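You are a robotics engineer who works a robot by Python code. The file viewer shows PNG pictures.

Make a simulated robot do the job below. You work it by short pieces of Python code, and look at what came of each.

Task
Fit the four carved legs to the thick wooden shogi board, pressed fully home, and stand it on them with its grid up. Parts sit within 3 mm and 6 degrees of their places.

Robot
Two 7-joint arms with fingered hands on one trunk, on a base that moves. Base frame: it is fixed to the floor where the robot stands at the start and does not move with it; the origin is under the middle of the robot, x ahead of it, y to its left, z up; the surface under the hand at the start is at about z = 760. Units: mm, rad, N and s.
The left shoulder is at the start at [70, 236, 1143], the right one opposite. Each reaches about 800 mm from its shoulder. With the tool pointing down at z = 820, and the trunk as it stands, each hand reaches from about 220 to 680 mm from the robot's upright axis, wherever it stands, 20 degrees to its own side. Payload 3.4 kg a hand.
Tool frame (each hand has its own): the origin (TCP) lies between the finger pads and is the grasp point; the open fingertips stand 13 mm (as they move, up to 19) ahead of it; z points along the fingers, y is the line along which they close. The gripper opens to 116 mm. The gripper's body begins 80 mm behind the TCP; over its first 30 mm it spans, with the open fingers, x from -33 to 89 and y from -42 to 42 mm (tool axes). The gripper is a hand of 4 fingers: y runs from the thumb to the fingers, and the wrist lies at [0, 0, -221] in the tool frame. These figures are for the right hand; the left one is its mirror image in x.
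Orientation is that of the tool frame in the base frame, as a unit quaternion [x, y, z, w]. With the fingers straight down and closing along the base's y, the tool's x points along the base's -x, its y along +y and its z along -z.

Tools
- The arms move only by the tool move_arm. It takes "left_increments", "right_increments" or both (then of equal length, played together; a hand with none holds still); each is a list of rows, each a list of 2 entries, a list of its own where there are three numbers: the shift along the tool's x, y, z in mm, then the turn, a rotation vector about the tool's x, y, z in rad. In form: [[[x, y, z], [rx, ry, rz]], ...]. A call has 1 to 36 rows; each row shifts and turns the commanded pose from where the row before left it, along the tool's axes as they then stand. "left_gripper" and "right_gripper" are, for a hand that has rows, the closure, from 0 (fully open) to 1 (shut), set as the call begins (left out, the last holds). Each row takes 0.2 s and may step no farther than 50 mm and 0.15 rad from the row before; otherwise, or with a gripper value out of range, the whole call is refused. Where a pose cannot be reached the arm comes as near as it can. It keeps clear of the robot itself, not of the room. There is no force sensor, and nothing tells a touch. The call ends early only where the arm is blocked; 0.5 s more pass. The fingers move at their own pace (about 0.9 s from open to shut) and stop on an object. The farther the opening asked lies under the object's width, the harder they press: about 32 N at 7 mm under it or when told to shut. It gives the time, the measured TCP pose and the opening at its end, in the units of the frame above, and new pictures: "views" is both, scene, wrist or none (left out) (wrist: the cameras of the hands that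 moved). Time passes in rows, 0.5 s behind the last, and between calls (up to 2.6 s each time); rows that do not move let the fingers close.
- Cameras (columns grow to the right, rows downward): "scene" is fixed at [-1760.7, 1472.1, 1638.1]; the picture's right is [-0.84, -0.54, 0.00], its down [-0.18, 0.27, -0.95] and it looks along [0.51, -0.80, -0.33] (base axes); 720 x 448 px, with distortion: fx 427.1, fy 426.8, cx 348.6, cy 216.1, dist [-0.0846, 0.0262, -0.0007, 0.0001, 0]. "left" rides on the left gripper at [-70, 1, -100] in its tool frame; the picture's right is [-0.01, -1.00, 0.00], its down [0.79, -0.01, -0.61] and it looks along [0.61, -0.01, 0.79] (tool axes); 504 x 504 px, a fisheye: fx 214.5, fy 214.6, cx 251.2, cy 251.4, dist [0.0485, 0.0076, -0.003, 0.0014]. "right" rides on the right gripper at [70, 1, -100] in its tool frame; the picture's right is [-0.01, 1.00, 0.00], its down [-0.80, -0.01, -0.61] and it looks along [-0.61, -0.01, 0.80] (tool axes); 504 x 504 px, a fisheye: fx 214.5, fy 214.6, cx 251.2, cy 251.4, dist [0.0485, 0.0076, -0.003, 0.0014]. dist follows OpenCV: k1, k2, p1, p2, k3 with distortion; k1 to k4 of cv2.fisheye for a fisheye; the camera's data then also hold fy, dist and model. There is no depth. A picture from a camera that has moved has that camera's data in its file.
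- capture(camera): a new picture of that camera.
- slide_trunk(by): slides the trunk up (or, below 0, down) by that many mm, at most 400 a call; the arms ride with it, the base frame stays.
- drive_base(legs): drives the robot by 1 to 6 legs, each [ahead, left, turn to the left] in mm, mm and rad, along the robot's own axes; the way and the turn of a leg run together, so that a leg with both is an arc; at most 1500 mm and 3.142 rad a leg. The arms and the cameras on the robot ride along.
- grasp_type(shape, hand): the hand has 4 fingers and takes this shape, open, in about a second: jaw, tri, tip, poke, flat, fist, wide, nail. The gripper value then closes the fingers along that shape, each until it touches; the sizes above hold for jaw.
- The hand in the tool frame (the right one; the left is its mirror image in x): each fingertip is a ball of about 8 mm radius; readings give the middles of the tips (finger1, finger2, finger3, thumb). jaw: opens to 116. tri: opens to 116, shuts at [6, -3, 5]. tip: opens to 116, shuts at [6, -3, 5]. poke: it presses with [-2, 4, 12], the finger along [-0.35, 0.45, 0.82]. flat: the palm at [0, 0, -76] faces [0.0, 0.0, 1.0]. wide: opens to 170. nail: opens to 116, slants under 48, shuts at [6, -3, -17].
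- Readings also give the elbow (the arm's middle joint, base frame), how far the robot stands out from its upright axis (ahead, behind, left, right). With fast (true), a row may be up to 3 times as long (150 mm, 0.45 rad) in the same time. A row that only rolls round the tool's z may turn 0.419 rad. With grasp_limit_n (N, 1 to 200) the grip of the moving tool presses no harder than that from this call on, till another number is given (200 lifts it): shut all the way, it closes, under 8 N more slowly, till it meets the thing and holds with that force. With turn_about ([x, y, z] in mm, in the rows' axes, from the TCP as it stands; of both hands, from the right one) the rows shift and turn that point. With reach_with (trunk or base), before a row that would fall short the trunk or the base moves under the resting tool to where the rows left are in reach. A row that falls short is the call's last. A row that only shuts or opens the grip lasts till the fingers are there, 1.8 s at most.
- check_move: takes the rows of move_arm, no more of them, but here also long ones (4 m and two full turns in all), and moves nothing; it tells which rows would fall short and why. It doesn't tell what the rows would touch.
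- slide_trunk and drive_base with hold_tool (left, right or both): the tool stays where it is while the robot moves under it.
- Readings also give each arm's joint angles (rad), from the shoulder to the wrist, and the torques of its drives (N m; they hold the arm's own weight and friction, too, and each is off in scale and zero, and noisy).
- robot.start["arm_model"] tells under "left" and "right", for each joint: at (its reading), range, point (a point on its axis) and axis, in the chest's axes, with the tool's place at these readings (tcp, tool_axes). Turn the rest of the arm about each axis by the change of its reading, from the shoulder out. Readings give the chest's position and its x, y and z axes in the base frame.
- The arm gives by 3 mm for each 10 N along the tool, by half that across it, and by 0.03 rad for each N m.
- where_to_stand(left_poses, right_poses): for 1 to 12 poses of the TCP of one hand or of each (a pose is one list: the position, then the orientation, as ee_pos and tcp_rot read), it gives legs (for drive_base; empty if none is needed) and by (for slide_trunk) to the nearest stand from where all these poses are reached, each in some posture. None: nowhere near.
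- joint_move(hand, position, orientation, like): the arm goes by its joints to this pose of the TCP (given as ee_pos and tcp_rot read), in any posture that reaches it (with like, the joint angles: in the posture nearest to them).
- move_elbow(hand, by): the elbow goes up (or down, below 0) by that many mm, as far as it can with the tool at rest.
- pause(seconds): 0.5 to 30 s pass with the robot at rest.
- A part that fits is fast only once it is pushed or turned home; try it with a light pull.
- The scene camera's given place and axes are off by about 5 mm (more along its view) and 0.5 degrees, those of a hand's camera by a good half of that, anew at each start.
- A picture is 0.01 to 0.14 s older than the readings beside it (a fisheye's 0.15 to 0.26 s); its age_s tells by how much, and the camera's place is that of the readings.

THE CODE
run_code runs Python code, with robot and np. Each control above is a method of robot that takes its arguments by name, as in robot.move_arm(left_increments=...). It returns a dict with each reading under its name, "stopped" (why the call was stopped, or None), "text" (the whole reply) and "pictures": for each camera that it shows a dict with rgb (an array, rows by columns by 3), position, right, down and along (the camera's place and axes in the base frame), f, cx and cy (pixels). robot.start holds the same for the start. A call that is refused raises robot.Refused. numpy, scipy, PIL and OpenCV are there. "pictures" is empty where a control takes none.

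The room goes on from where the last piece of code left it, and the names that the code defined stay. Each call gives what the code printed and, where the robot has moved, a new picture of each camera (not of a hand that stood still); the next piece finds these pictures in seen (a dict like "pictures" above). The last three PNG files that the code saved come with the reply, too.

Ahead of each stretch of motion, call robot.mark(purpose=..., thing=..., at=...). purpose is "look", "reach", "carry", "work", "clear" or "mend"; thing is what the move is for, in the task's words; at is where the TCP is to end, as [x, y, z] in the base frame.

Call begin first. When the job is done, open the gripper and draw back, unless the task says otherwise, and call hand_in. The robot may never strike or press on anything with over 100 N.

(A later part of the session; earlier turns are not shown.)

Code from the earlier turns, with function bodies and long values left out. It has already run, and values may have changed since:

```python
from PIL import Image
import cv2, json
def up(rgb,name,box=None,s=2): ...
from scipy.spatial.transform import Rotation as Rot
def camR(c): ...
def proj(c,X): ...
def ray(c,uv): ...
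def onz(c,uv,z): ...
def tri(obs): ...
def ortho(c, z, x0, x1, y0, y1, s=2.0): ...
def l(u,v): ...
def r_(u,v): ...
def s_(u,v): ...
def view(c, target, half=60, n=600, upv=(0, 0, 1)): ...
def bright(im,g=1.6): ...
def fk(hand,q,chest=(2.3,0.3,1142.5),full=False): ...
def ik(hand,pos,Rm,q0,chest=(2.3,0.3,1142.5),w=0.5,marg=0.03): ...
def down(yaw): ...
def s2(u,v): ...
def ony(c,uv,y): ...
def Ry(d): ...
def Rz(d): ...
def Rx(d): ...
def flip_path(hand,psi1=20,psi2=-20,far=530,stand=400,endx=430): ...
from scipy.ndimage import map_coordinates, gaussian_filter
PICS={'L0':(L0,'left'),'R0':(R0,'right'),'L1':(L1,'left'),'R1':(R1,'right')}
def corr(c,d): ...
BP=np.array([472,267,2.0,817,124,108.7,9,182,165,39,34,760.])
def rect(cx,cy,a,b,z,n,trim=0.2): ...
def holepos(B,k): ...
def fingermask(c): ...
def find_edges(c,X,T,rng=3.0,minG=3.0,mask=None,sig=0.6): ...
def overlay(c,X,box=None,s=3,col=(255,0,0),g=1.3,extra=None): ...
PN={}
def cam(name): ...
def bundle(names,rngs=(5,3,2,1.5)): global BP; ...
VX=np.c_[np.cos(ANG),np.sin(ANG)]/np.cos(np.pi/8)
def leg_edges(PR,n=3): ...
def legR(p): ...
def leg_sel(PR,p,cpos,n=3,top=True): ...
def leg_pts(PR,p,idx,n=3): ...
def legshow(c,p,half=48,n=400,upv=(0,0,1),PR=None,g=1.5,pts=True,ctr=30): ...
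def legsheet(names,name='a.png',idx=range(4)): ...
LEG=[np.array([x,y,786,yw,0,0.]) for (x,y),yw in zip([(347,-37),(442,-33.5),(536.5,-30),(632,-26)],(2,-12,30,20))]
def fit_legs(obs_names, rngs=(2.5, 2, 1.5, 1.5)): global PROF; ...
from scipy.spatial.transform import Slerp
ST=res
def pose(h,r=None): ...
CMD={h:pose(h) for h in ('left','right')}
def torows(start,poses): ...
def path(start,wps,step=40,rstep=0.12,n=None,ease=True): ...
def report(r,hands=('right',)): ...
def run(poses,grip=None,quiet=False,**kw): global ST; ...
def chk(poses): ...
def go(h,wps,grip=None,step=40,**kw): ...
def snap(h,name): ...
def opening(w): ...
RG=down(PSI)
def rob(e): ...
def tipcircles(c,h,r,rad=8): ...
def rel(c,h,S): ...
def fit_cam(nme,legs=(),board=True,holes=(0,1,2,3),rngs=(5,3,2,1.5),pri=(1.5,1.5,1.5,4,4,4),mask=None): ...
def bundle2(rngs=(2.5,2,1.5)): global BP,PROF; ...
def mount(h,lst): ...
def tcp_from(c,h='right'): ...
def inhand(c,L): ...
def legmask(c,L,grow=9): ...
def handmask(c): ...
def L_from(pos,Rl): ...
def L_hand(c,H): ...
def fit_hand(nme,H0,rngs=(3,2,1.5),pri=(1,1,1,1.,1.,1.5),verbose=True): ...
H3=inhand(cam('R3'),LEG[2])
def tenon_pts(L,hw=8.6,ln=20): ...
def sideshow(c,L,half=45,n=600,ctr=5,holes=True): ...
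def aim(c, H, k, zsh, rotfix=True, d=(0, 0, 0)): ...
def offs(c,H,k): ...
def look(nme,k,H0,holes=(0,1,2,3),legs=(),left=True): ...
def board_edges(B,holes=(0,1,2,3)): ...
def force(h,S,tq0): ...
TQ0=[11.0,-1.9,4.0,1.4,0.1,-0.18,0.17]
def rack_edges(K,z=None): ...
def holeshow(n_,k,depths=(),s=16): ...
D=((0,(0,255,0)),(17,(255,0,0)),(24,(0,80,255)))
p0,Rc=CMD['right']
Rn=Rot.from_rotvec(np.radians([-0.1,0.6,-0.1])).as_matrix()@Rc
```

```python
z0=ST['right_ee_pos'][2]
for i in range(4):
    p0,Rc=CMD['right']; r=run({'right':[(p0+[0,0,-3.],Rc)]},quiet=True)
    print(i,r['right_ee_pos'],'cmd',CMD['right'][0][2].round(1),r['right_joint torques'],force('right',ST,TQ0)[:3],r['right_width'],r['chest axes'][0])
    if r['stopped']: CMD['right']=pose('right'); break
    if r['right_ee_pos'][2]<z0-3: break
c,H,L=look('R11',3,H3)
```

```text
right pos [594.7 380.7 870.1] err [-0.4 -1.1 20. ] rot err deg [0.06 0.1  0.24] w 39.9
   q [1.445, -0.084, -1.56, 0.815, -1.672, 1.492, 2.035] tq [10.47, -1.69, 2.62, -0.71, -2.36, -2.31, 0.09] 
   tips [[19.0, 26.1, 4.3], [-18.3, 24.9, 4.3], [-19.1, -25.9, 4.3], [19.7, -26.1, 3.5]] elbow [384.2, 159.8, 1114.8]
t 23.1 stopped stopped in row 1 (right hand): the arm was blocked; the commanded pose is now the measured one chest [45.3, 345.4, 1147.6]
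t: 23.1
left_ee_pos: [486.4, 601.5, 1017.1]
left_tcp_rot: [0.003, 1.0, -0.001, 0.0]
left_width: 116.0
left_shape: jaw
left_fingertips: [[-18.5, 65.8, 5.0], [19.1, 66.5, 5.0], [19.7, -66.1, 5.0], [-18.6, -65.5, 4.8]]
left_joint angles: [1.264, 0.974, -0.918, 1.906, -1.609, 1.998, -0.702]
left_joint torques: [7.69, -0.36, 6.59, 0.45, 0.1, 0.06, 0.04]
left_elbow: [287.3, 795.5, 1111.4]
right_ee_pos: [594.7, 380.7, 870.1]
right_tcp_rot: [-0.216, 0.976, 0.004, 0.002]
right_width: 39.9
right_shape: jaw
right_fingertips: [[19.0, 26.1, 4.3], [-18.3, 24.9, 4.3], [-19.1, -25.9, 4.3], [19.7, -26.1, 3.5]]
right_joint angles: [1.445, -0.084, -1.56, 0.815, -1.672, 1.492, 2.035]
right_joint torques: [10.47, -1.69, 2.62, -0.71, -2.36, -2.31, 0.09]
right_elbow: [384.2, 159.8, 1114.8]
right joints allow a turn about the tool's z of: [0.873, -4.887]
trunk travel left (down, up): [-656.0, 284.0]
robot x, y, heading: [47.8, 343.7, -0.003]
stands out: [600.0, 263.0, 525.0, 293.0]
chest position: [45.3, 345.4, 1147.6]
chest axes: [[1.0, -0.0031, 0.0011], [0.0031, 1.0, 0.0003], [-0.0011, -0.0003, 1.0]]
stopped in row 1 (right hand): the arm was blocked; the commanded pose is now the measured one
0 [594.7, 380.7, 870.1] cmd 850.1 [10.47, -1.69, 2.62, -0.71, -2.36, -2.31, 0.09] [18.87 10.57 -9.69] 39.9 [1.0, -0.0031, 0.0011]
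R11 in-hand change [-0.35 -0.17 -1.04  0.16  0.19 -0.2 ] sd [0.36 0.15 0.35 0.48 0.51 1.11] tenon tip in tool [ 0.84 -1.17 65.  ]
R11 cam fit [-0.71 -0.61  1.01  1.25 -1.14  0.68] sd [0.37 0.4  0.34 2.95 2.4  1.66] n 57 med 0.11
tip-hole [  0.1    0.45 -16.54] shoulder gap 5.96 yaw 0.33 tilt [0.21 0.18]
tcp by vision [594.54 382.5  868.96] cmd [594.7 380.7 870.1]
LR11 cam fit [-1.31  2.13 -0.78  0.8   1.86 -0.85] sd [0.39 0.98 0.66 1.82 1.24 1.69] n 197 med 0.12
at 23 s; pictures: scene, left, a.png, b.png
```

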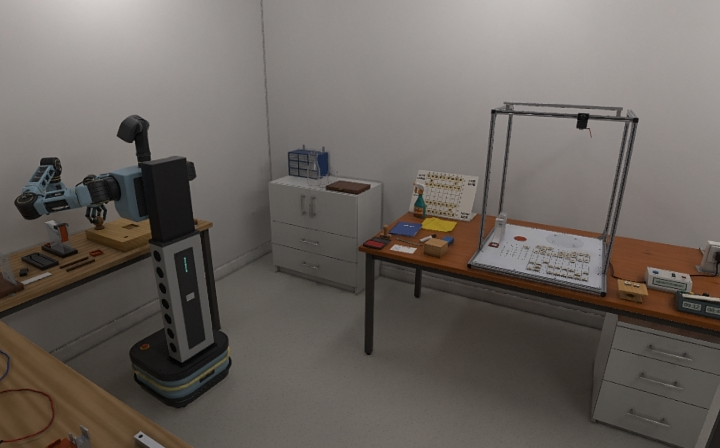

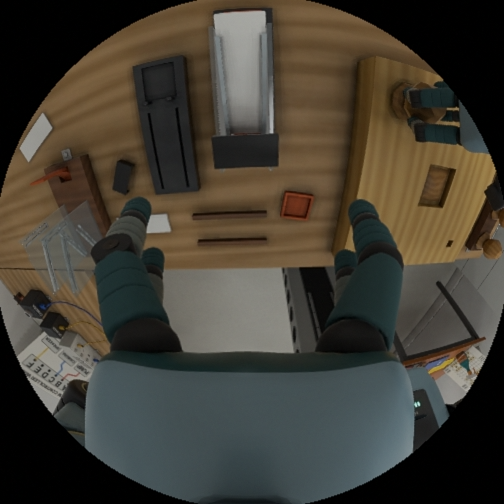

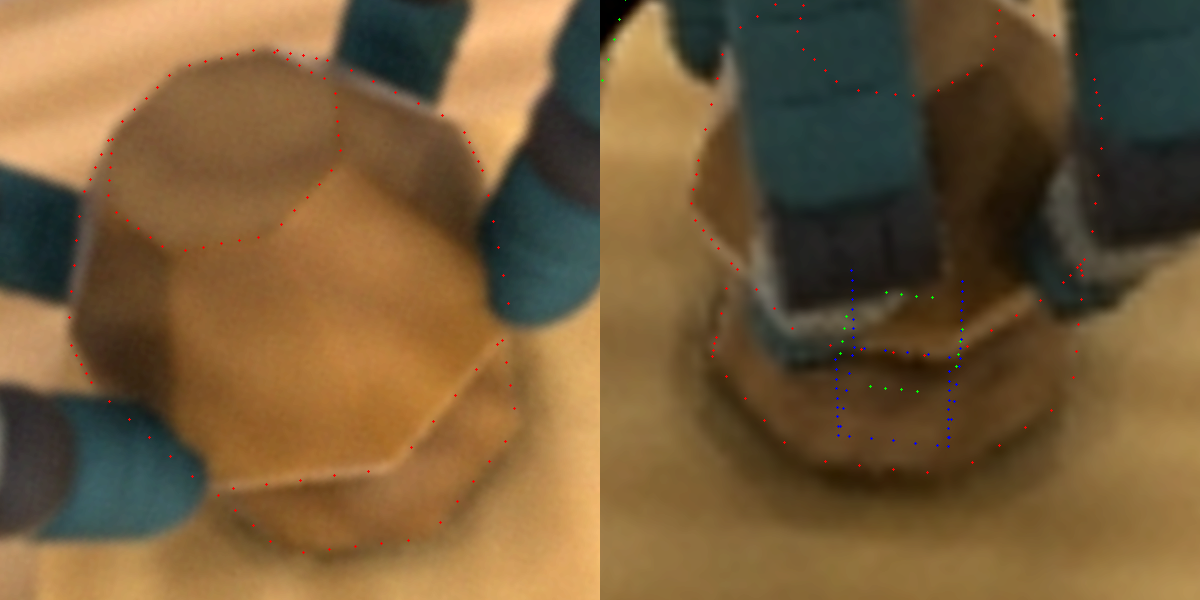

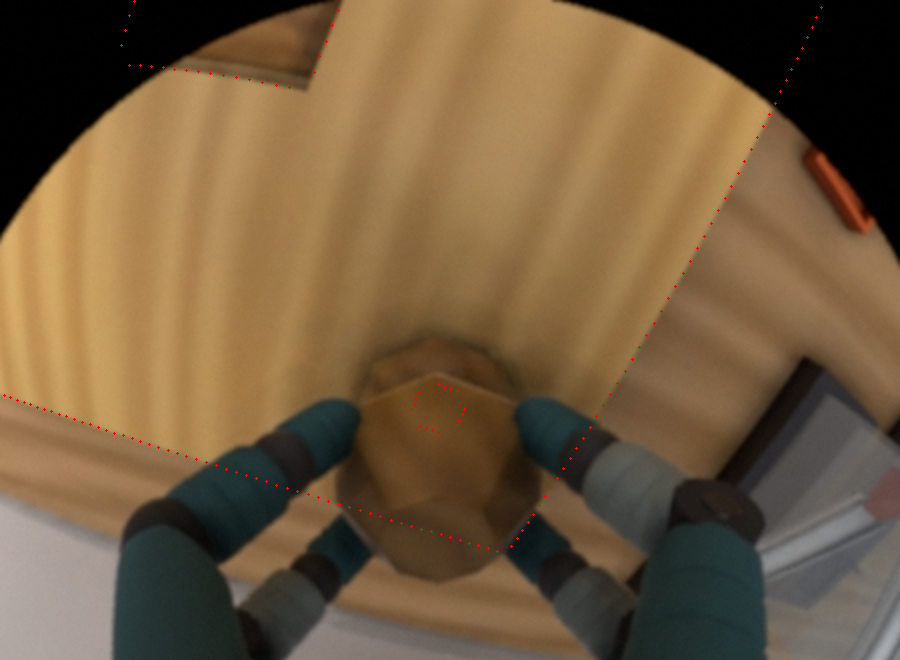

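```python
import re
def truecmd(h='right'):
    t=robot.check_move(**{h+'_increments':[[[0,0,0],[0,0,0]]]})['text']; m=re.search(r'\(base frame\): (\[\[.*\]\])',t); W=np.array(eval(m.group(1))); T=np.array(ST[h+'_fingertips'])
    R=pose(h)[1]; return W.mean(0)-R@T.mean(0)
print('true cmd',truecmd())
for n_ in ('LR7','LR8','LR9','LR10','LR11'):
    c_=cam(n_); print(n_,c_['position'],PICS[n_][0]['position'],np.degrees(Rot.from_matrix(camR(c_).T@camR(cam('L1'))).as_rotvec()))
for n_ in ('R7','R8','R9','R10','R11'):
    p,R=tcp_from(cam(n_)); print(n_,p,np.degrees(Rot.from_matrix(R@RG.T).as_rotvec()))
a=ortho(cam('L1'),770,340,680,420,680,2.5); b=ortho(cam('LR11'),770,340,680,420,680,2.5)
Image.fromarray(bright(np.hstack([a,np.dstack([a[...,0],b[...,0],b[...,0]])]),1.5)).save('a.png')
```

```text
true cmd [598.93 382.58 865.1 ]
LR7 [ 559.72  602.89 1121.32] [ 556.1  602.5 1114.2] [0.17 0.01 0.08]
LR8 [ 557.49  602.35 1121.76] [ 553.6  600.9 1114.5] [ 0.13 -0.15  0.05]
LR9 [ 556.96  601.81 1121.7 ] [ 556.7  601.7 1114.7] [ 0.12 -0.04 -0.04]
LR10 [ 553.81  601.1  1124.  ] [ 550.5  600.2 1117. ] [ 0.23 -0.32  0.07]
LR11 [ 556.1   601.16 1122.01] [ 555.5  600.9 1115. ] [ 0.18 -0.08 -0.03]
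R7 [594.95 382.36 879.85] [ 0.48 -0.33 -0.12]
R8 [594.   381.9  869.55] [ 0.65 -0.73 -0.05]
R9 [593.9  382.44 868.45] [ 0.68 -0.94  0.03]
R10 [594.12 382.37 868.75] [ 0.71 -0.74  0.06]
R11 [594.54 382.5  868.96] [ 0.46 -0.34  0.06]
at 23 s; pictures: scene, a.png
```

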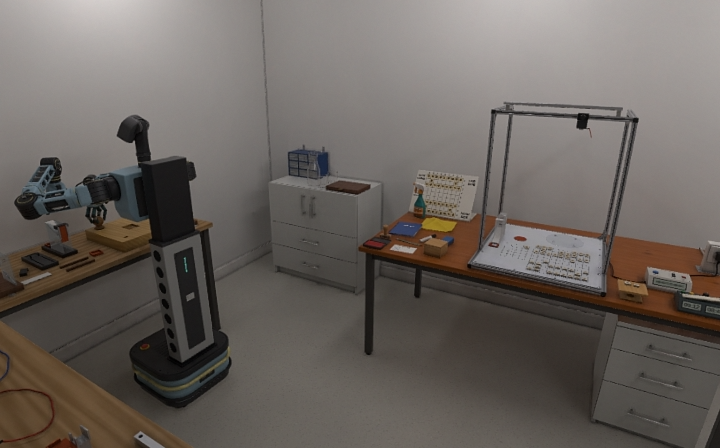

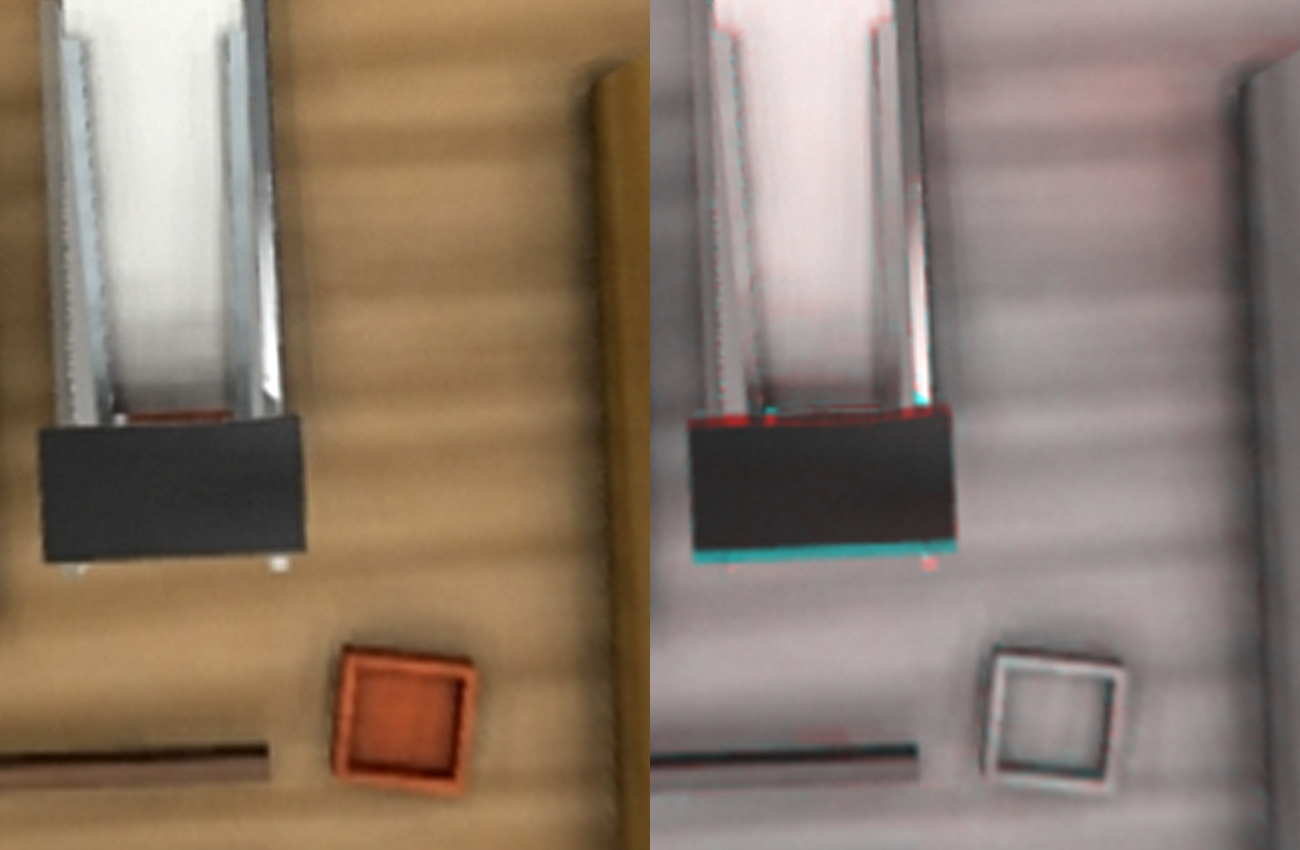

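```python
tc=truecmd(); CMD['right']=(tc,pose('right')[1])
Rn=Rot.from_rotvec(np.radians([0,-0.1,-0.15])).as_matrix()@CMD['right'][1]
robot.mark(purpose="work",thing="try the third leg with a light pull",at=[594.8,382,873])
run({'right':[(np.array([595,382.1,867.]),Rn),(np.array([592.3,381.8,870]),Rn),(np.array([591.8,381.8,873.5]),Rn)]}); print('force by hand',force('right',ST,TQ0),ST['chest axes'][0])
c,H,L=look('R12',3,H3)
```

```text
right pos [594.3 380.7 870.5] err [ 2.5 -1.1 -3. ] rot err deg [-0.06 -0.15 -0.1 ] w 39.9
   q [1.45, -0.052, -1.56, 0.883, -1.677, 1.494, 2.075] tq [13.34, -4.17, 6.89, 2.28, 1.17, -0.44, 0.21] 
   tips [[19.5, 26.1, 3.2], [-18.3, 24.9, 4.3], [-19.1, -25.9, 4.3], [19.7, -26.1, 3.5]] elbow [383.1, 152.9, 1116.0]
t 24.0 stopped None chest [50.2, 347.5, 1147.6]
force by hand [ 1.79  5.15  6.64 -0.14  1.21 -0.05] [1.0, -0.0031, -0.0041]
R12 in-hand change [-0.2  -0.17 -0.68  0.16  0.2  -0.33] sd [0.3  0.15 0.31 0.49 0.62 1.06] tenon tip in tool [ 1.   -1.19 65.36]
R12 cam fit [ 0.54 -0.77  0.62 -0.15  0.09  0.34] sd [0.34 0.4  0.34 2.96 2.34 1.63] n 58 med 0.01
tip-hole [ -0.4    0.29 -16.02] shoulder gap 6.48 yaw 0.45 tilt [0.28 0.16]
tcp by vision [594.14 382.31 869.85] cmd [591.8 381.8 873.5]
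LR12 cam fit [-1.37  0.99 -0.71  2.    0.18  1.9 ] sd [0.39 0.97 0.63 1.8  1.23 1.7 ] n 207 med 0.12
at 24 s; pictures: scene, left, a.png, b.png
```

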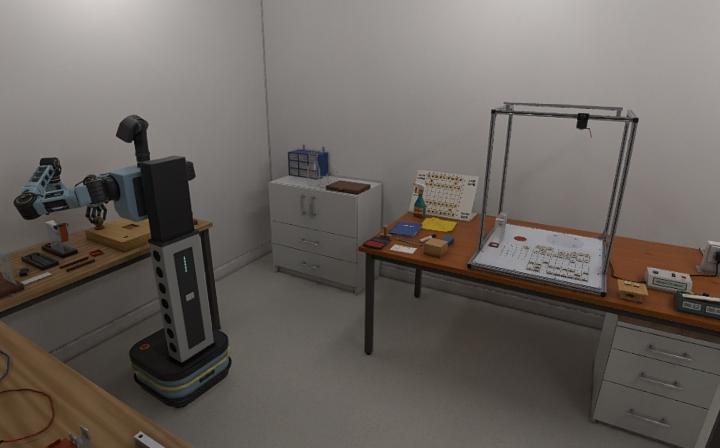

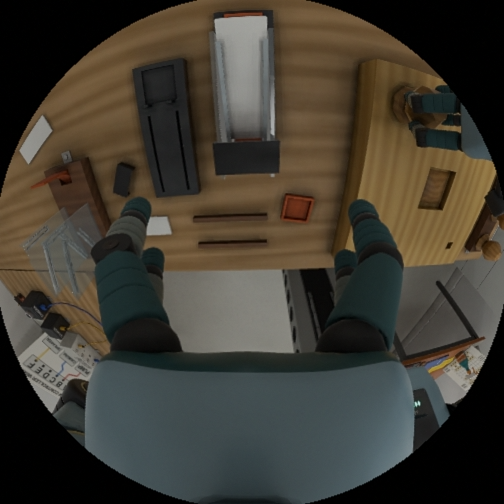

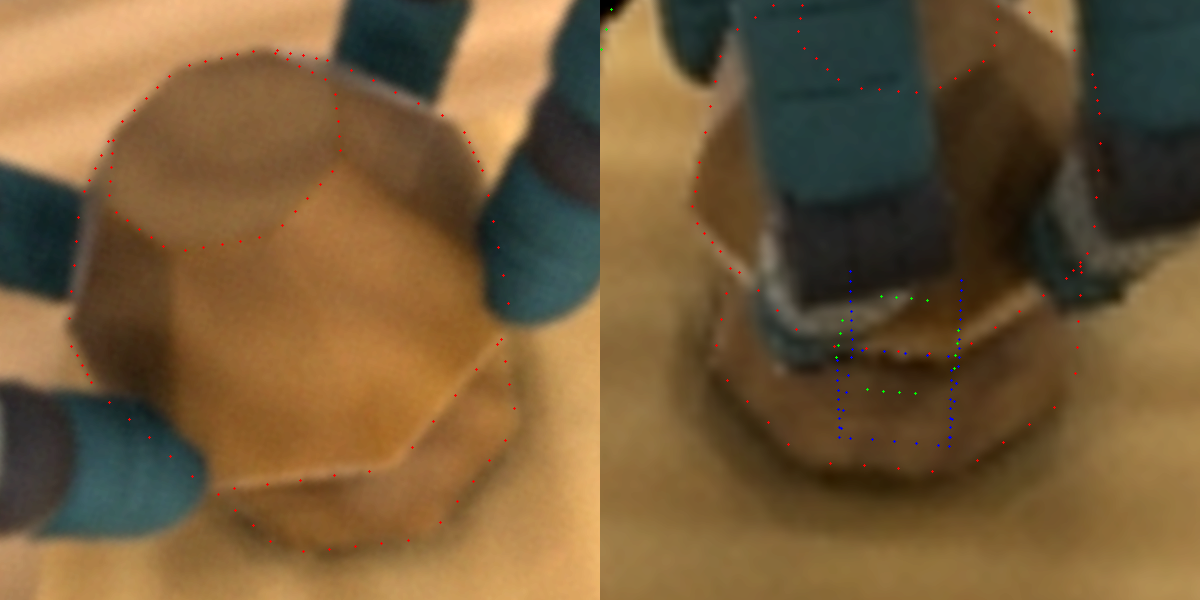

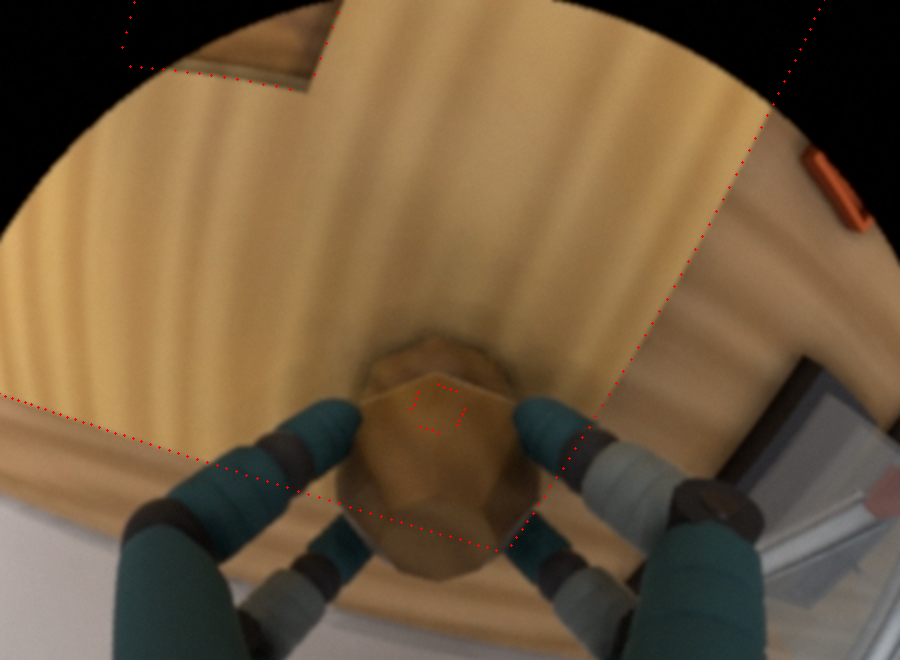

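```python
SIDE={'left':Rx(-90)@down(0),'right':Rx(90)@down(180)}
CMD['left']=(truecmd('left'),pose('left')[1]); print(CMD['left'][0])
OBS=(np.array([405,487,858.]),Rz(42)@Rx(4)@SIDE['left'])
ps=path(CMD['left'],[((430,545,1000),Rz(20)@Rx(35)@SIDE['left']),((408,500,920),Rz(38)@Rx(10)@SIDE['left']),OBS],40,0.125); print(len(ps))
q=np.array(ST['left_joint angles']); ch=np.array(ST['chest position'])
for p,R in ps:
    q,e=ik('left',p,R,q,ch); pts=fk('left',q,ch,True)[2]; print(p,q,round(e,1),'elbow',pts[3].round(),'wrist',pts[5].round())
chk({'left':ps})
```

```text
[ 487.43  600.83 1015.95]
16
[ 483.58  598.65 1015.9 ] [ 1.63  1.1  -1.37  1.93 -1.42  1.76 -0.7 ] 0.0 elbow [ 266.  814. 1163.] wrist [ 482.  611. 1237.]
[ 476.09  593.82 1015.47] [ 1.73  1.19 -1.48  1.98 -1.33  1.62 -0.7 ] 0.0 elbow [ 244.  826. 1172.] wrist [ 469.  630. 1234.]
[ 468.87  588.4  1014.61] [ 1.72  1.27 -1.48  2.03 -1.27  1.52 -0.7 ] 0.0 elbow [ 224.  836. 1167.] wrist [ 456.  648. 1228.]
[ 461.93  582.45 1013.34] [ 1.65  1.35 -1.43  2.08 -1.23  1.43 -0.7 ] 0.0 elbow [ 203.  844. 1159.] wrist [ 442.  664. 1218.]
[ 455.25  576.02 1011.64] [ 1.56  1.43 -1.37  2.13 -1.18  1.33 -0.71] 0.0 elbow [ 182.  850. 1153.] wrist [ 429.  678. 1206.]
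[ 448.84  569.17 1009.53] [ 1.46  1.52 -1.31  2.18 -1.12  1.21 -0.74] 0.0 elbow [ 160.  855. 1151.] wrist [ 414.  691. 1191.]
[ 442.69  561.96 1007.01] [ 1.36  1.6  -1.27  2.23 -1.05  1.07 -0.79] 0.0 elbow [ 139.  857. 1152.] wrist [ 400.  701. 1174.]
[ 436.79  554.44 1004.08] [ 1.26  1.67 -1.26  2.27 -0.96  0.93 -0.88] 0.0 elbow [ 119.  858. 1157.] wrist [ 385.  709. 1154.]
[ 431.16  546.67 1000.75] [ 1.18  1.74 -1.27  2.31 -0.83  0.79 -1.  ] 0.0 elbow [ 103.  857. 1163.] wrist [ 371.  715. 1132.]
[425.59 538.13 994.57] [ 1.12  1.8  -1.32  2.38 -0.72  0.62 -1.14] 0.0 elbow [  88.  856. 1170.] wrist [ 350.  713. 1108.]
[419.97 528.14 981.23] [ 1.08  1.84 -1.42  2.44 -0.56  0.44 -1.38] 0.0 elbow [  80.  854. 1173.] wrist [ 328.  706. 1076.]
[414.77 517.57 962.35] [ 1.15  1.82 -1.67  2.47 -0.25  0.3  -1.79] 0.0 elbow [  79.  855. 1162.] wrist [ 307.  696. 1037.]
[410.47 507.34 939.7 ] [ 1.44  1.79 -2.14  2.45  0.27  0.25 -2.46] 0.0 elbow [  80.  855. 1137.] wrist [287. 683. 995.]
[407.54 498.36 914.68] [ 1.7   1.73 -2.54  2.39  0.69  0.34 -2.97] 7.3 elbow [  93.  856. 1121.] wrist [275. 676. 956.]
[405.61 490.6  878.75] [ 1.62  1.62 -2.54  2.28  0.72  0.47 -2.97] 34.5 elbow [ 121.  857. 1125.] wrist [282. 687. 929.]
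[405. 487. 858.] [-0.71  1.   -0.21  2.19  0.11  0.36 -2.73] 0.0 elbow [  38.  810. 1014.] wrist [257. 651. 874.]
left hand would fall short: row 14, 15, 16 (row 14: joint 3, 7 at its end (1 is at the shoulder); short by 4.0 mm and 0.017 rad; another posture of the arm reaches the last pose; with reach_with the robot looks for a place from which the rows are in reach)
left fingertips at the last pose, as now bent (base frame): [[420.0, 500.0, 792.0], [391.0, 475.0, 792.0], [397.0, 468.0, 923.0], [426.0, 493.0, 923.0]]
at 24 s; pictures: scene
```

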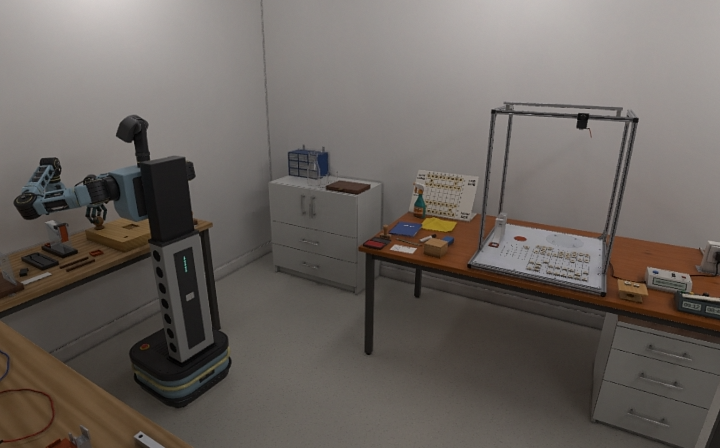

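```python
def camlow(az,p):  # fingers toward azimuth az, p degrees under level, left camera underneath
    z=np.array([np.cos(np.radians(az))*np.cos(np.radians(p)),np.sin(np.radians(az))*np.cos(np.radians(p)),-np.sin(np.radians(p))])
    x=np.array([0,0,1.])-z*z[2]; x/=np.linalg.norm(x); return np.c_[x,np.cross(z,x),z]
def simpath(h,ps,q=None,ch=None,every=2):
    q=np.array(ST[h+'_joint angles']) if q is None else q; ch=np.array(ST['chest position']) if ch is None else ch
    for i,(p,R) in enumerate(ps):
        q,e=ik(h,p,R,q,ch); pts=fk(h,q,ch,True)[2]
        if i%every==0 or i==len(ps)-1: print(i,p.round(),q,round(e,1),'elbow',pts[3].round(),'wrist',pts[5].round(),'cam',(p+R@[70 if h=='right' else -70,0,-100]).round())
    return q
OBS=(np.array([430,490,876.]),camlow(-70,24))
mid=Slerp([0,1],Rot.from_matrix([CMD['left'][1],OBS[1]]))
ps=path(CMD['left'],[((440,520,1005),mid(0.55).as_matrix()),OBS],40,0.135); print(len(ps)); simpath('left',ps); chk({'left':ps})
```

```text
17
0 [ 484.  595. 1016.] [ 1.67  1.06 -1.41  1.9  -1.4   1.77 -0.66] 0.0 elbow [ 274.  808. 1169.] wrist [ 489.  603. 1237.] cam [ 556.  602. 1114.]
2 [ 469.  573. 1015.] [ 1.85  1.09 -1.65  1.89 -1.19  1.63 -0.48] 0.0 elbow [ 264.  812. 1189.] wrist [ 491.  613. 1232.] cam [ 546.  608. 1103.]
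4 [ 457.  553. 1013.] [ 1.79  1.14 -1.61  1.92 -1.09  1.54 -0.3 ] 0.0 elbow [ 254.  820. 1178.] wrist [ 487.  628. 1219.] cam [ 532.  615. 1087.]
6 [ 447.  535. 1010.] [ 1.67  1.22 -1.52  1.96 -1.01  1.44 -0.12] 0.0 elbow [ 238.  829. 1162.] wrist [ 477.  644. 1201.] cam [ 512.  621. 1067.]
8 [ 441.  522. 1006.] [ 1.51  1.3  -1.41  2.03 -0.96  1.3   0.03] 0.0 elbow [ 217.  839. 1147.] wrist [ 462.  660. 1177.] cam [ 490.  626. 1044.]
10 [436. 511. 992.] [ 1.31  1.4  -1.32  2.11 -0.91  1.11  0.14] 0.0 elbow [ 191.  848. 1136.] wrist [ 441.  674. 1142.] cam [ 465.  628. 1012.]
12 [433. 501. 959.] [ 1.07  1.48 -1.26  2.18 -0.86  0.85  0.16] 0.0 elbow [ 166.  853. 1131.] wrist [ 415.  681. 1086.] cam [438. 623. 961.]
14 [431. 494. 914.] [ 0.8   1.51 -1.24  2.2  -0.72  0.57  0.06] 0.0 elbow [ 155.  854. 1124.] wrist [ 384.  683. 1019.] cam [409. 613. 900.]
16 [430. 490. 876.] [ 0.55  1.47 -1.18  2.18 -0.48  0.39 -0.16] 0.0 elbow [ 154.  853. 1109.] wrist [361. 680. 966.] cam [389. 603. 853.]
every row is in reach
left fingertips at the last pose, as now bent (base frame): [[367.0, 471.0, 856.0], [372.0, 456.0, 891.0], [496.0, 502.0, 891.0], [491.0, 516.0, 857.0]]
at 24 s; pictures: scene
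```

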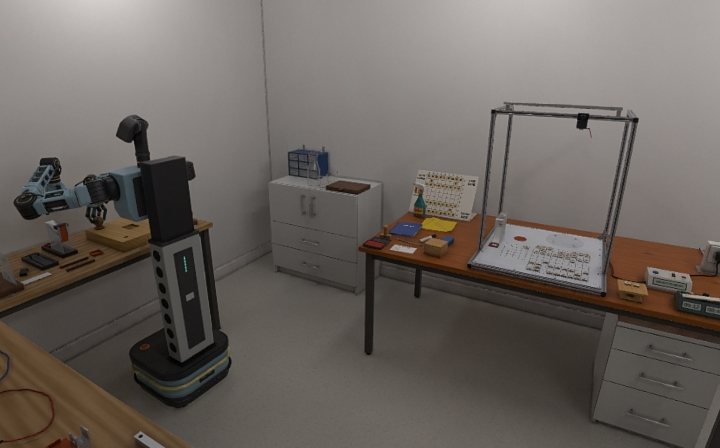

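```python
ps=path(CMD['left'],[((432,515,1005),mid(0.55).as_matrix()),((424,490,874),OBS[1])],40,0.135)
robot.mark(purpose="look",thing="gap under the leg's collar",at=[424,490,874])
run({'left':ps},opening(84))
cl=snap('left','L13'); up(cl['rgb'],'l.png',None,2)
Image.fromarray(bright(view(cl,holepos(BP,3)+[0,0,25],55,880)['rgb'],1.8)).save('a.png')
```

```text
left pos [423.5 489.6 875.5] err [-0.5 -0.4  1.5] rot err deg [0.32 0.06 0.19] w 84.5
   q [0.532, 1.506, -1.18, 2.213, -0.449, 0.37, -0.204] tq [4.29, 3.63, 5.65, 2.52, 0.34, 0.13, 0.02] 
   tips [[-19.1, 49.5, 5.1], [18.3, 49.7, 5.5], [19.1, -50.5, 5.5], [-19.1, -49.5, 4.7]] elbow [148.3, 852.1, 1114.2]
t 28.8 stopped None chest [50.3, 347.9, 1148.2]
at 29 s; pictures: scene, left, l.png, a.png
```

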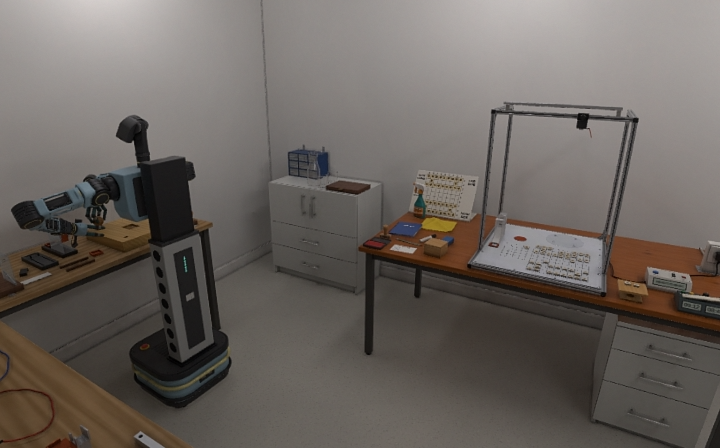

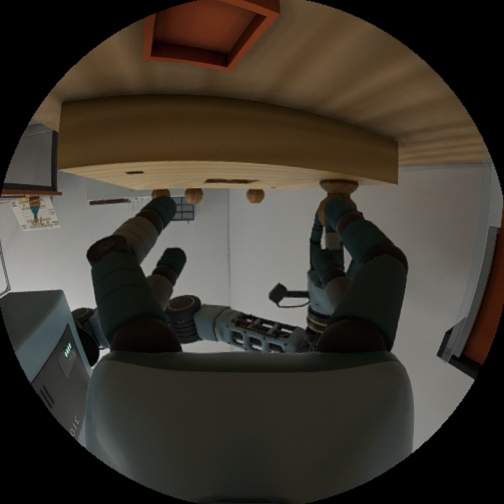

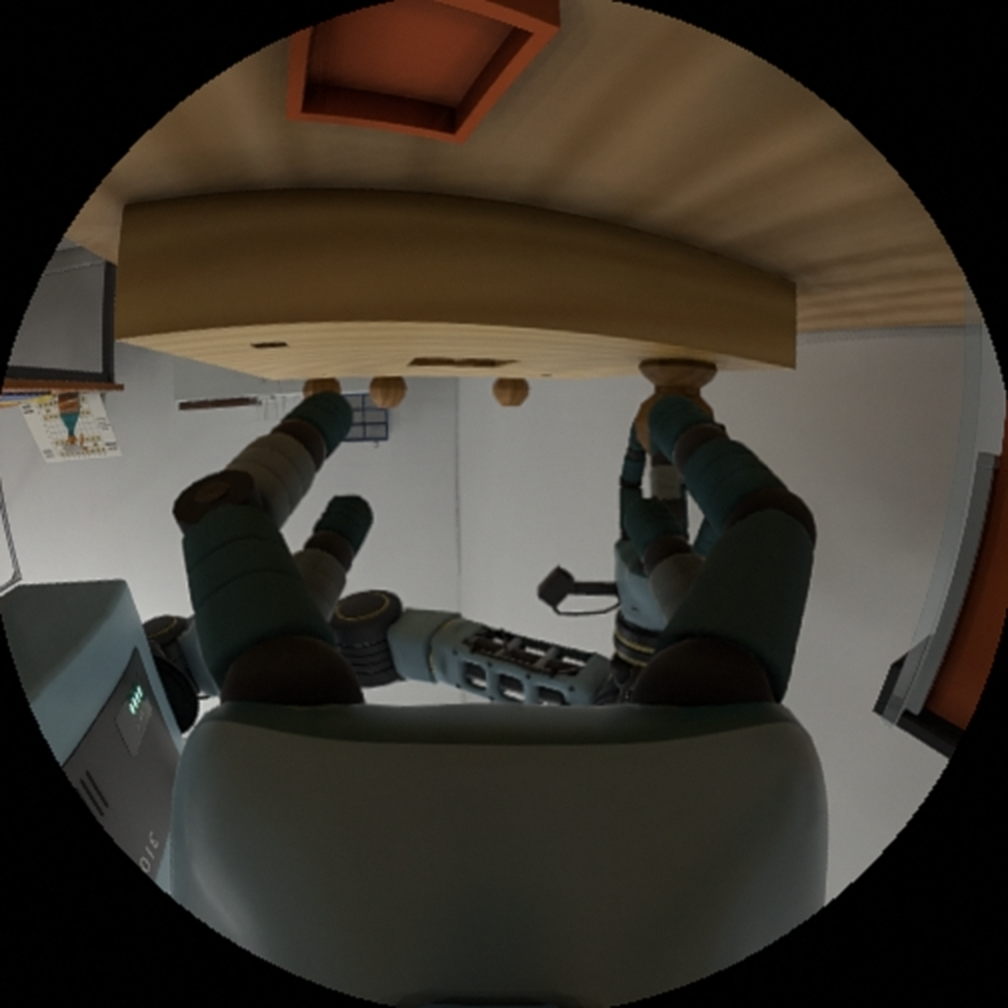

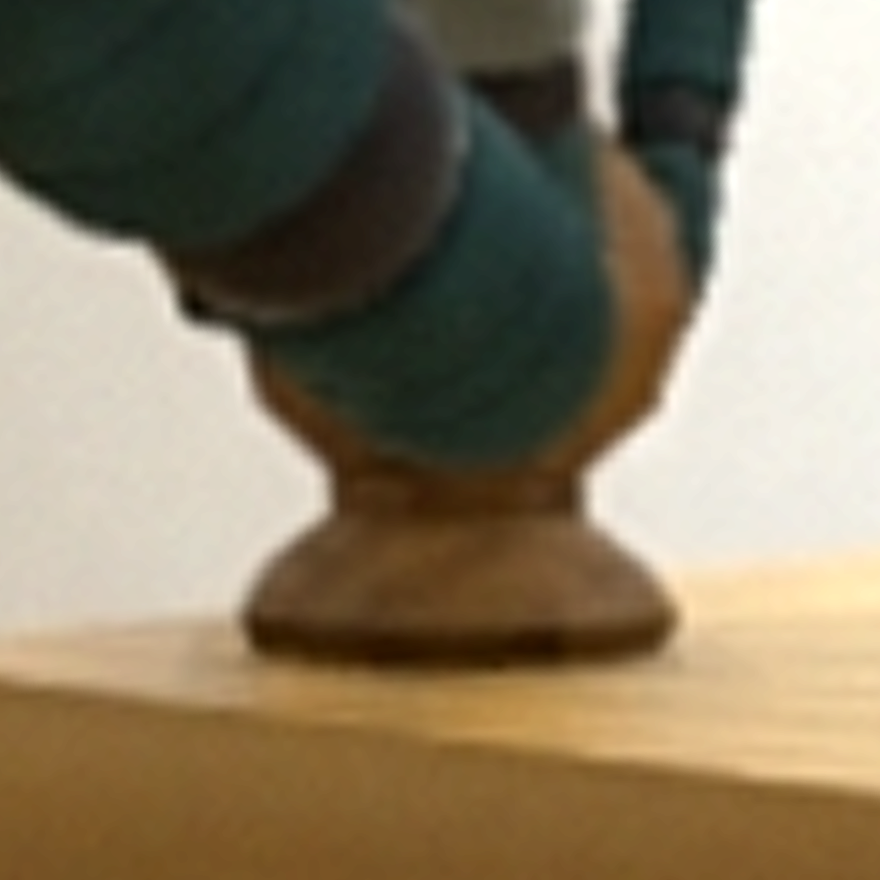

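```python
def side_edges(zs=(0,)):
    E=np.array(rect(0,0,BP[7],BP[8],0,70,0.015)); E=E[:70]; R=Rz(BP[2]); return E[:,:3]@R.T+[BP[0],BP[1],BP[3]],E[:,3:]@R.T
cl=cam('L13'); cl=fit_cam('L13',[],holes=(2,),rngs=(3,2,1.5),mask=legmask(cl,L,15)); print(cl['position'])
X,T=side_edges()
for th in (54,56,58,60):
    q,n,ok,G=find_edges(cl,X-[0,0,th],T,3,1.5); print(th,ok.sum(),np.median(((proj(cl,X-[0,0,th])-q)*n).sum(1)[ok]).round(2))
def ringpts(r,z,k=3,n=8):
    V=np.c_[VX*r,np.full(8,z)]; return np.concatenate([V+(np.roll(V,1,0)-V)*s for s in np.arange(n)/n])@Rz(BP[2]).T+holepos(BP,k)
vc=view(cl,holepos(BP,3)+[0,0,8],36,1300); im=bright(vc['rgb'],2.4)[350:1000]; im2=im.copy()
for X_,col in ((ringpts(27,6),(255,0,0)),(ringpts(23,0),(0,255,0)),(X,(0,0,255))):
    for u,v in proj(vc,X_): cv2.circle(im2,(int(u),int(v)-350),2,col,-1)
Image.fromarray(np.vstack([im,im2])).save('a.png'); Image.fromarray(overlay(cl,np.vstack([board_edges(BP)[0],X-[0,0,57]]),(40,80,420,220),4)).save('b.png')
```

```text
L13 cam fit [ 1.74  0.52 -0.08  3.81 -2.59  0.55] sd [0.82 0.37 0.63 0.64 2.03 0.82] n 314 med 0.12
[382.48 607.21 851.91]
54 23 -3.0
56 68 -2.0
58 69 -0.25
60 70 1.75
at 29 s; pictures: a.png, b.png
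```

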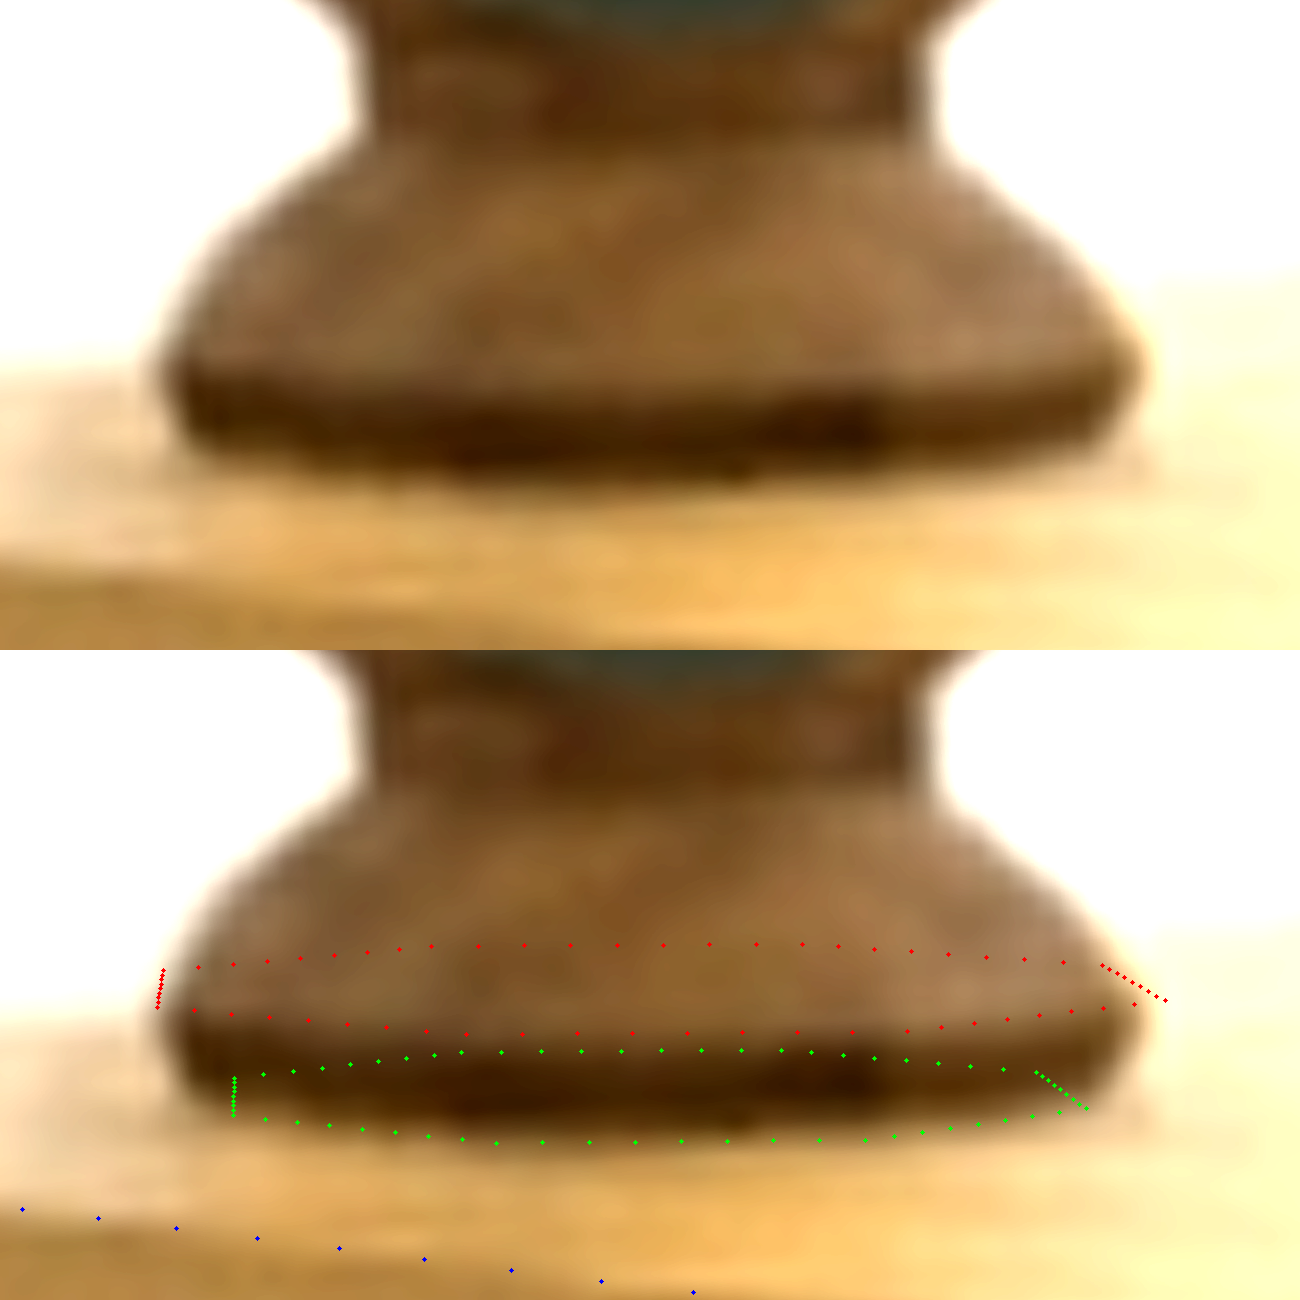

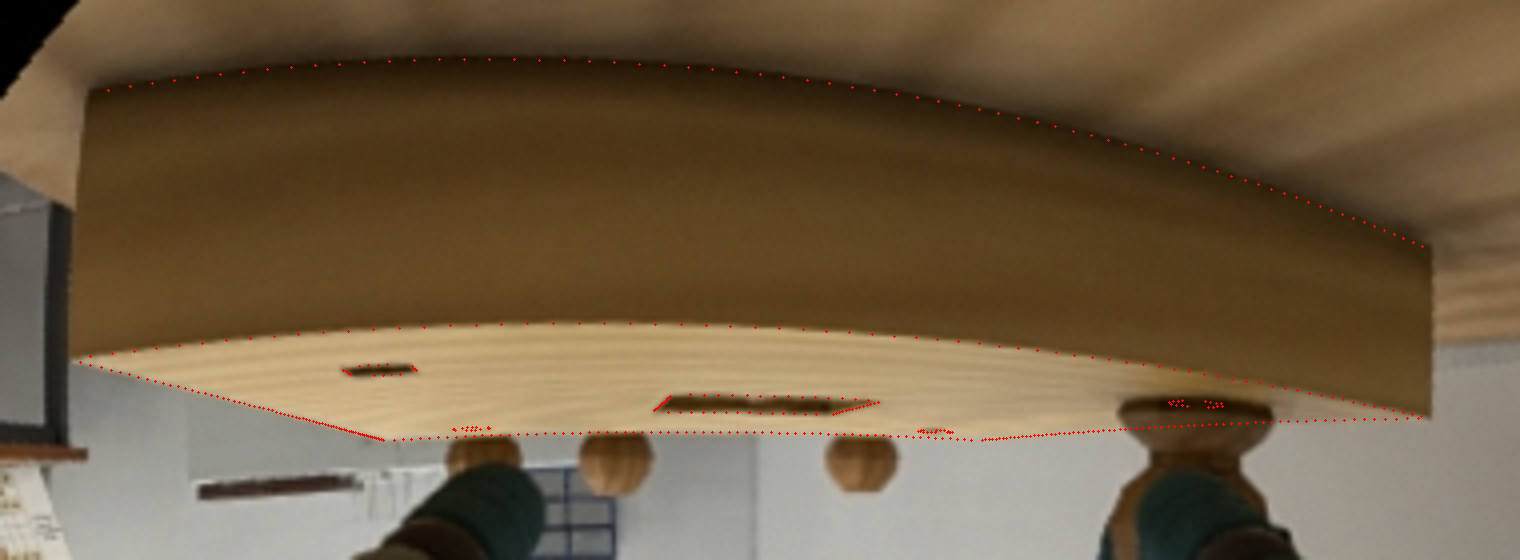

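```python
p0,Rc=CMD['right']
robot.mark(purpose="work",thing="seat the third leg after the trial pull",at=[594.5,382,868.5])
run({'right':[(np.array([592.3,381.8,866]),Rc),(np.array([593.2,381.9,858]),Rc),(np.array([593.8,382,854]),Rc)]}); print('force by hand',force('right',ST,TQ0))
def sidecam(nme,legs):
    cl=snap('left',nme); PN[nme]=PN['L13'].copy(); m=np.zeros((504,504),bool)
    for l_ in legs: m|=legmask(cam(nme),l_,15)
    return fit_cam(nme,[],holes=(),rngs=(5,3,2,1.5),mask=m)
def collar_profile(cl,k,half=36):
    vc=view(cl,holepos(BP,k)+[0,0,8],half,720); g=vc['rgb'].astype(float).mean(2)[:,240:480].mean(1); z=8-(np.arange(720)-359.5)*2*half/720
    d=np.gradient(gaussian_filter(g,3)); s=(z<6)&(z>-9); i=np.where(s)[0][d[s].argmax()]
    e=np.arctan2(cl['position'][2]-BP[3],np.linalg.norm((cl['position']-holepos(BP,k))[:2])-24.5)
    return (z[i]+24*np.sin(e))/np.cos(e),vc
cl2=sidecam('L14',[L])
g1,v1=collar_profile(cam('L13'),3); g2,v2=collar_profile(cl2,3); print('foot of collar over board',g1,g2)
Image.fromarray(bright(np.hstack([v1['rgb'],v2['rgb']]),2)).save('a.png')
```

```text
right pos [593.2 381.6 869.2] err [-0.6 -0.4 15.2] rot err deg [-0.08 -0.62 -0.1 ] w 40.7
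   q [1.445, -0.072, -1.564, 0.841, -1.681, 1.484, 2.053] tq [-3.13, -3.6, -5.5, 1.85, 1.92, -0.29, 0.15] 
   tips [[19.5, 26.1, 3.2], [-19.5, 25.7, 3.2], [-19.1, -25.9, 4.3], [19.7, -26.1, 3.5]] elbow [382.0, 159.8, 1116.1]
t 29.8 stopped None chest [43.7, 347.8, 1147.7]
force by hand [ -1.51   4.75 -30.55  -1.54  -0.07   0.08]
L14 cam fit [ 0.87  1.29 -0.1   2.72 -1.2   1.1 ] sd [0.88 0.37 0.61 0.68 2.09 0.92] n 293 med 0.13
foot of collar over board 0.4848552048695476 0.6796446577748081
at 30 s; pictures: scene, a.png
```

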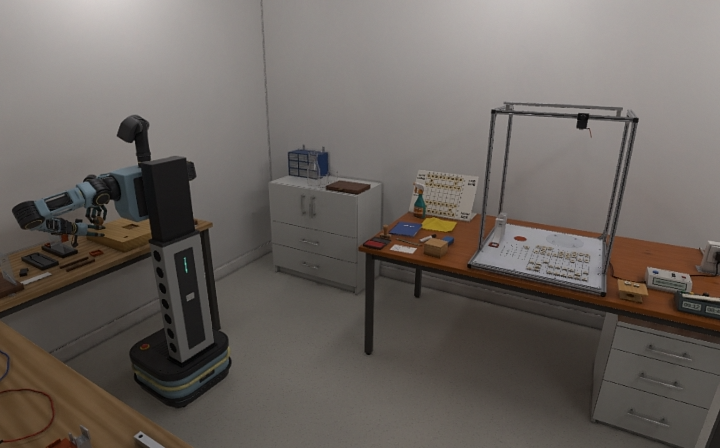

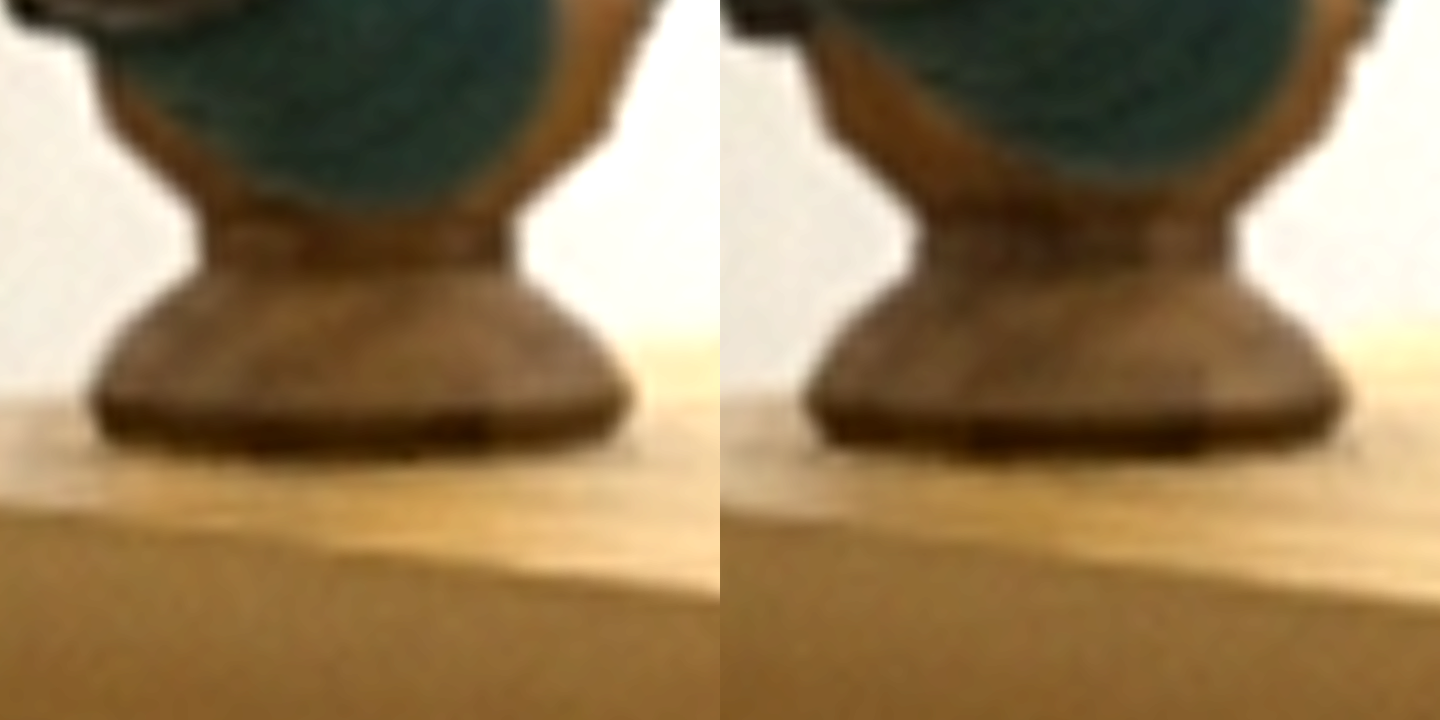

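```python
FIT={3:np.r_[holepos(BP,3)+[0,0,6],BP[2],0,0]}
p0,Rc=CMD['right']
robot.mark(purpose="clear",thing="third leg",at=[594,382,915])
run({'right':[(np.array([593,381.9,861]),Rc),(np.array([592.3,381.8,867.3]),Rc)]},quiet=True)
def reach_leg(i,via=(),name=None,R=RG):
    p0,Rc=CMD['right']; g=np.r_[LEG[i][:2]+[-0.8,-0.9],835.3]
    ps=[(p0,Rc),(p0+[0,0,8],Rc)]; ps+=path(ps[-1],[(p0+[0,-2,48],Rc)]+list(via)+[(g+[-2,30,92],R),(g+[0,0,50],R),(g+[0,0,12],R)],44,ease=False)+[(g,R)]
    robot.mark(purpose="reach",thing=name,at=g.round().tolist())
    return run({'right':ps},opening(86))
reach_leg(3,[((600,330,938),RG)],"fourth carved leg")
def pregrasp(nme,i,others):
    c=snap('right',nme); c=fit_cam(nme,[LEG[j] for j in others]+[LEG[i]],holes=tuple(k for k in range(4) if k not in FIT)); Hn=inhand(c,LEG[i]); print('bulb in tool',Hn[0],'tcp',tcp_from(c)[0])
    Image.fromarray(legshow(c,LEG[i],45,600,(1,0,0),g=1.8)).save('a.png'); return Hn
H4=pregrasp('R15',3,[1])
```

```text
right pos [631.2 -29.8 836.2] err [-0.58 -0.04  0.9 ] rot err deg [ 0.38 -0.15 -0.2 ] w 85.1
   q [1.363, 0.766, -1.499, 0.955, -1.648, 1.421, 1.325] tq [10.17, -0.41, 4.0, 1.25, -0.05, -0.11, 0.2] 
   tips [[18.9, 51.4, 5.0], [-19.1, 51.7, 4.4], [-19.9, -51.9, 4.3], [19.0, -51.2, 4.1]] elbow [324.7, -59.7, 1105.8]
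t 35.0 stopped None chest [49.8, 347.2, 1147.2]
R15 cam fit [-1.08 -0.1  -1.08 -0.25  0.75  0.64] sd [0.24 0.24 0.32 1.94 1.57 0.88] n 137 med 0.24
bulb in tool [-2.51  1.24  6.77] tcp [630.8  -31.06 836.57]
at 35 s; pictures: scene, right, a.png
```

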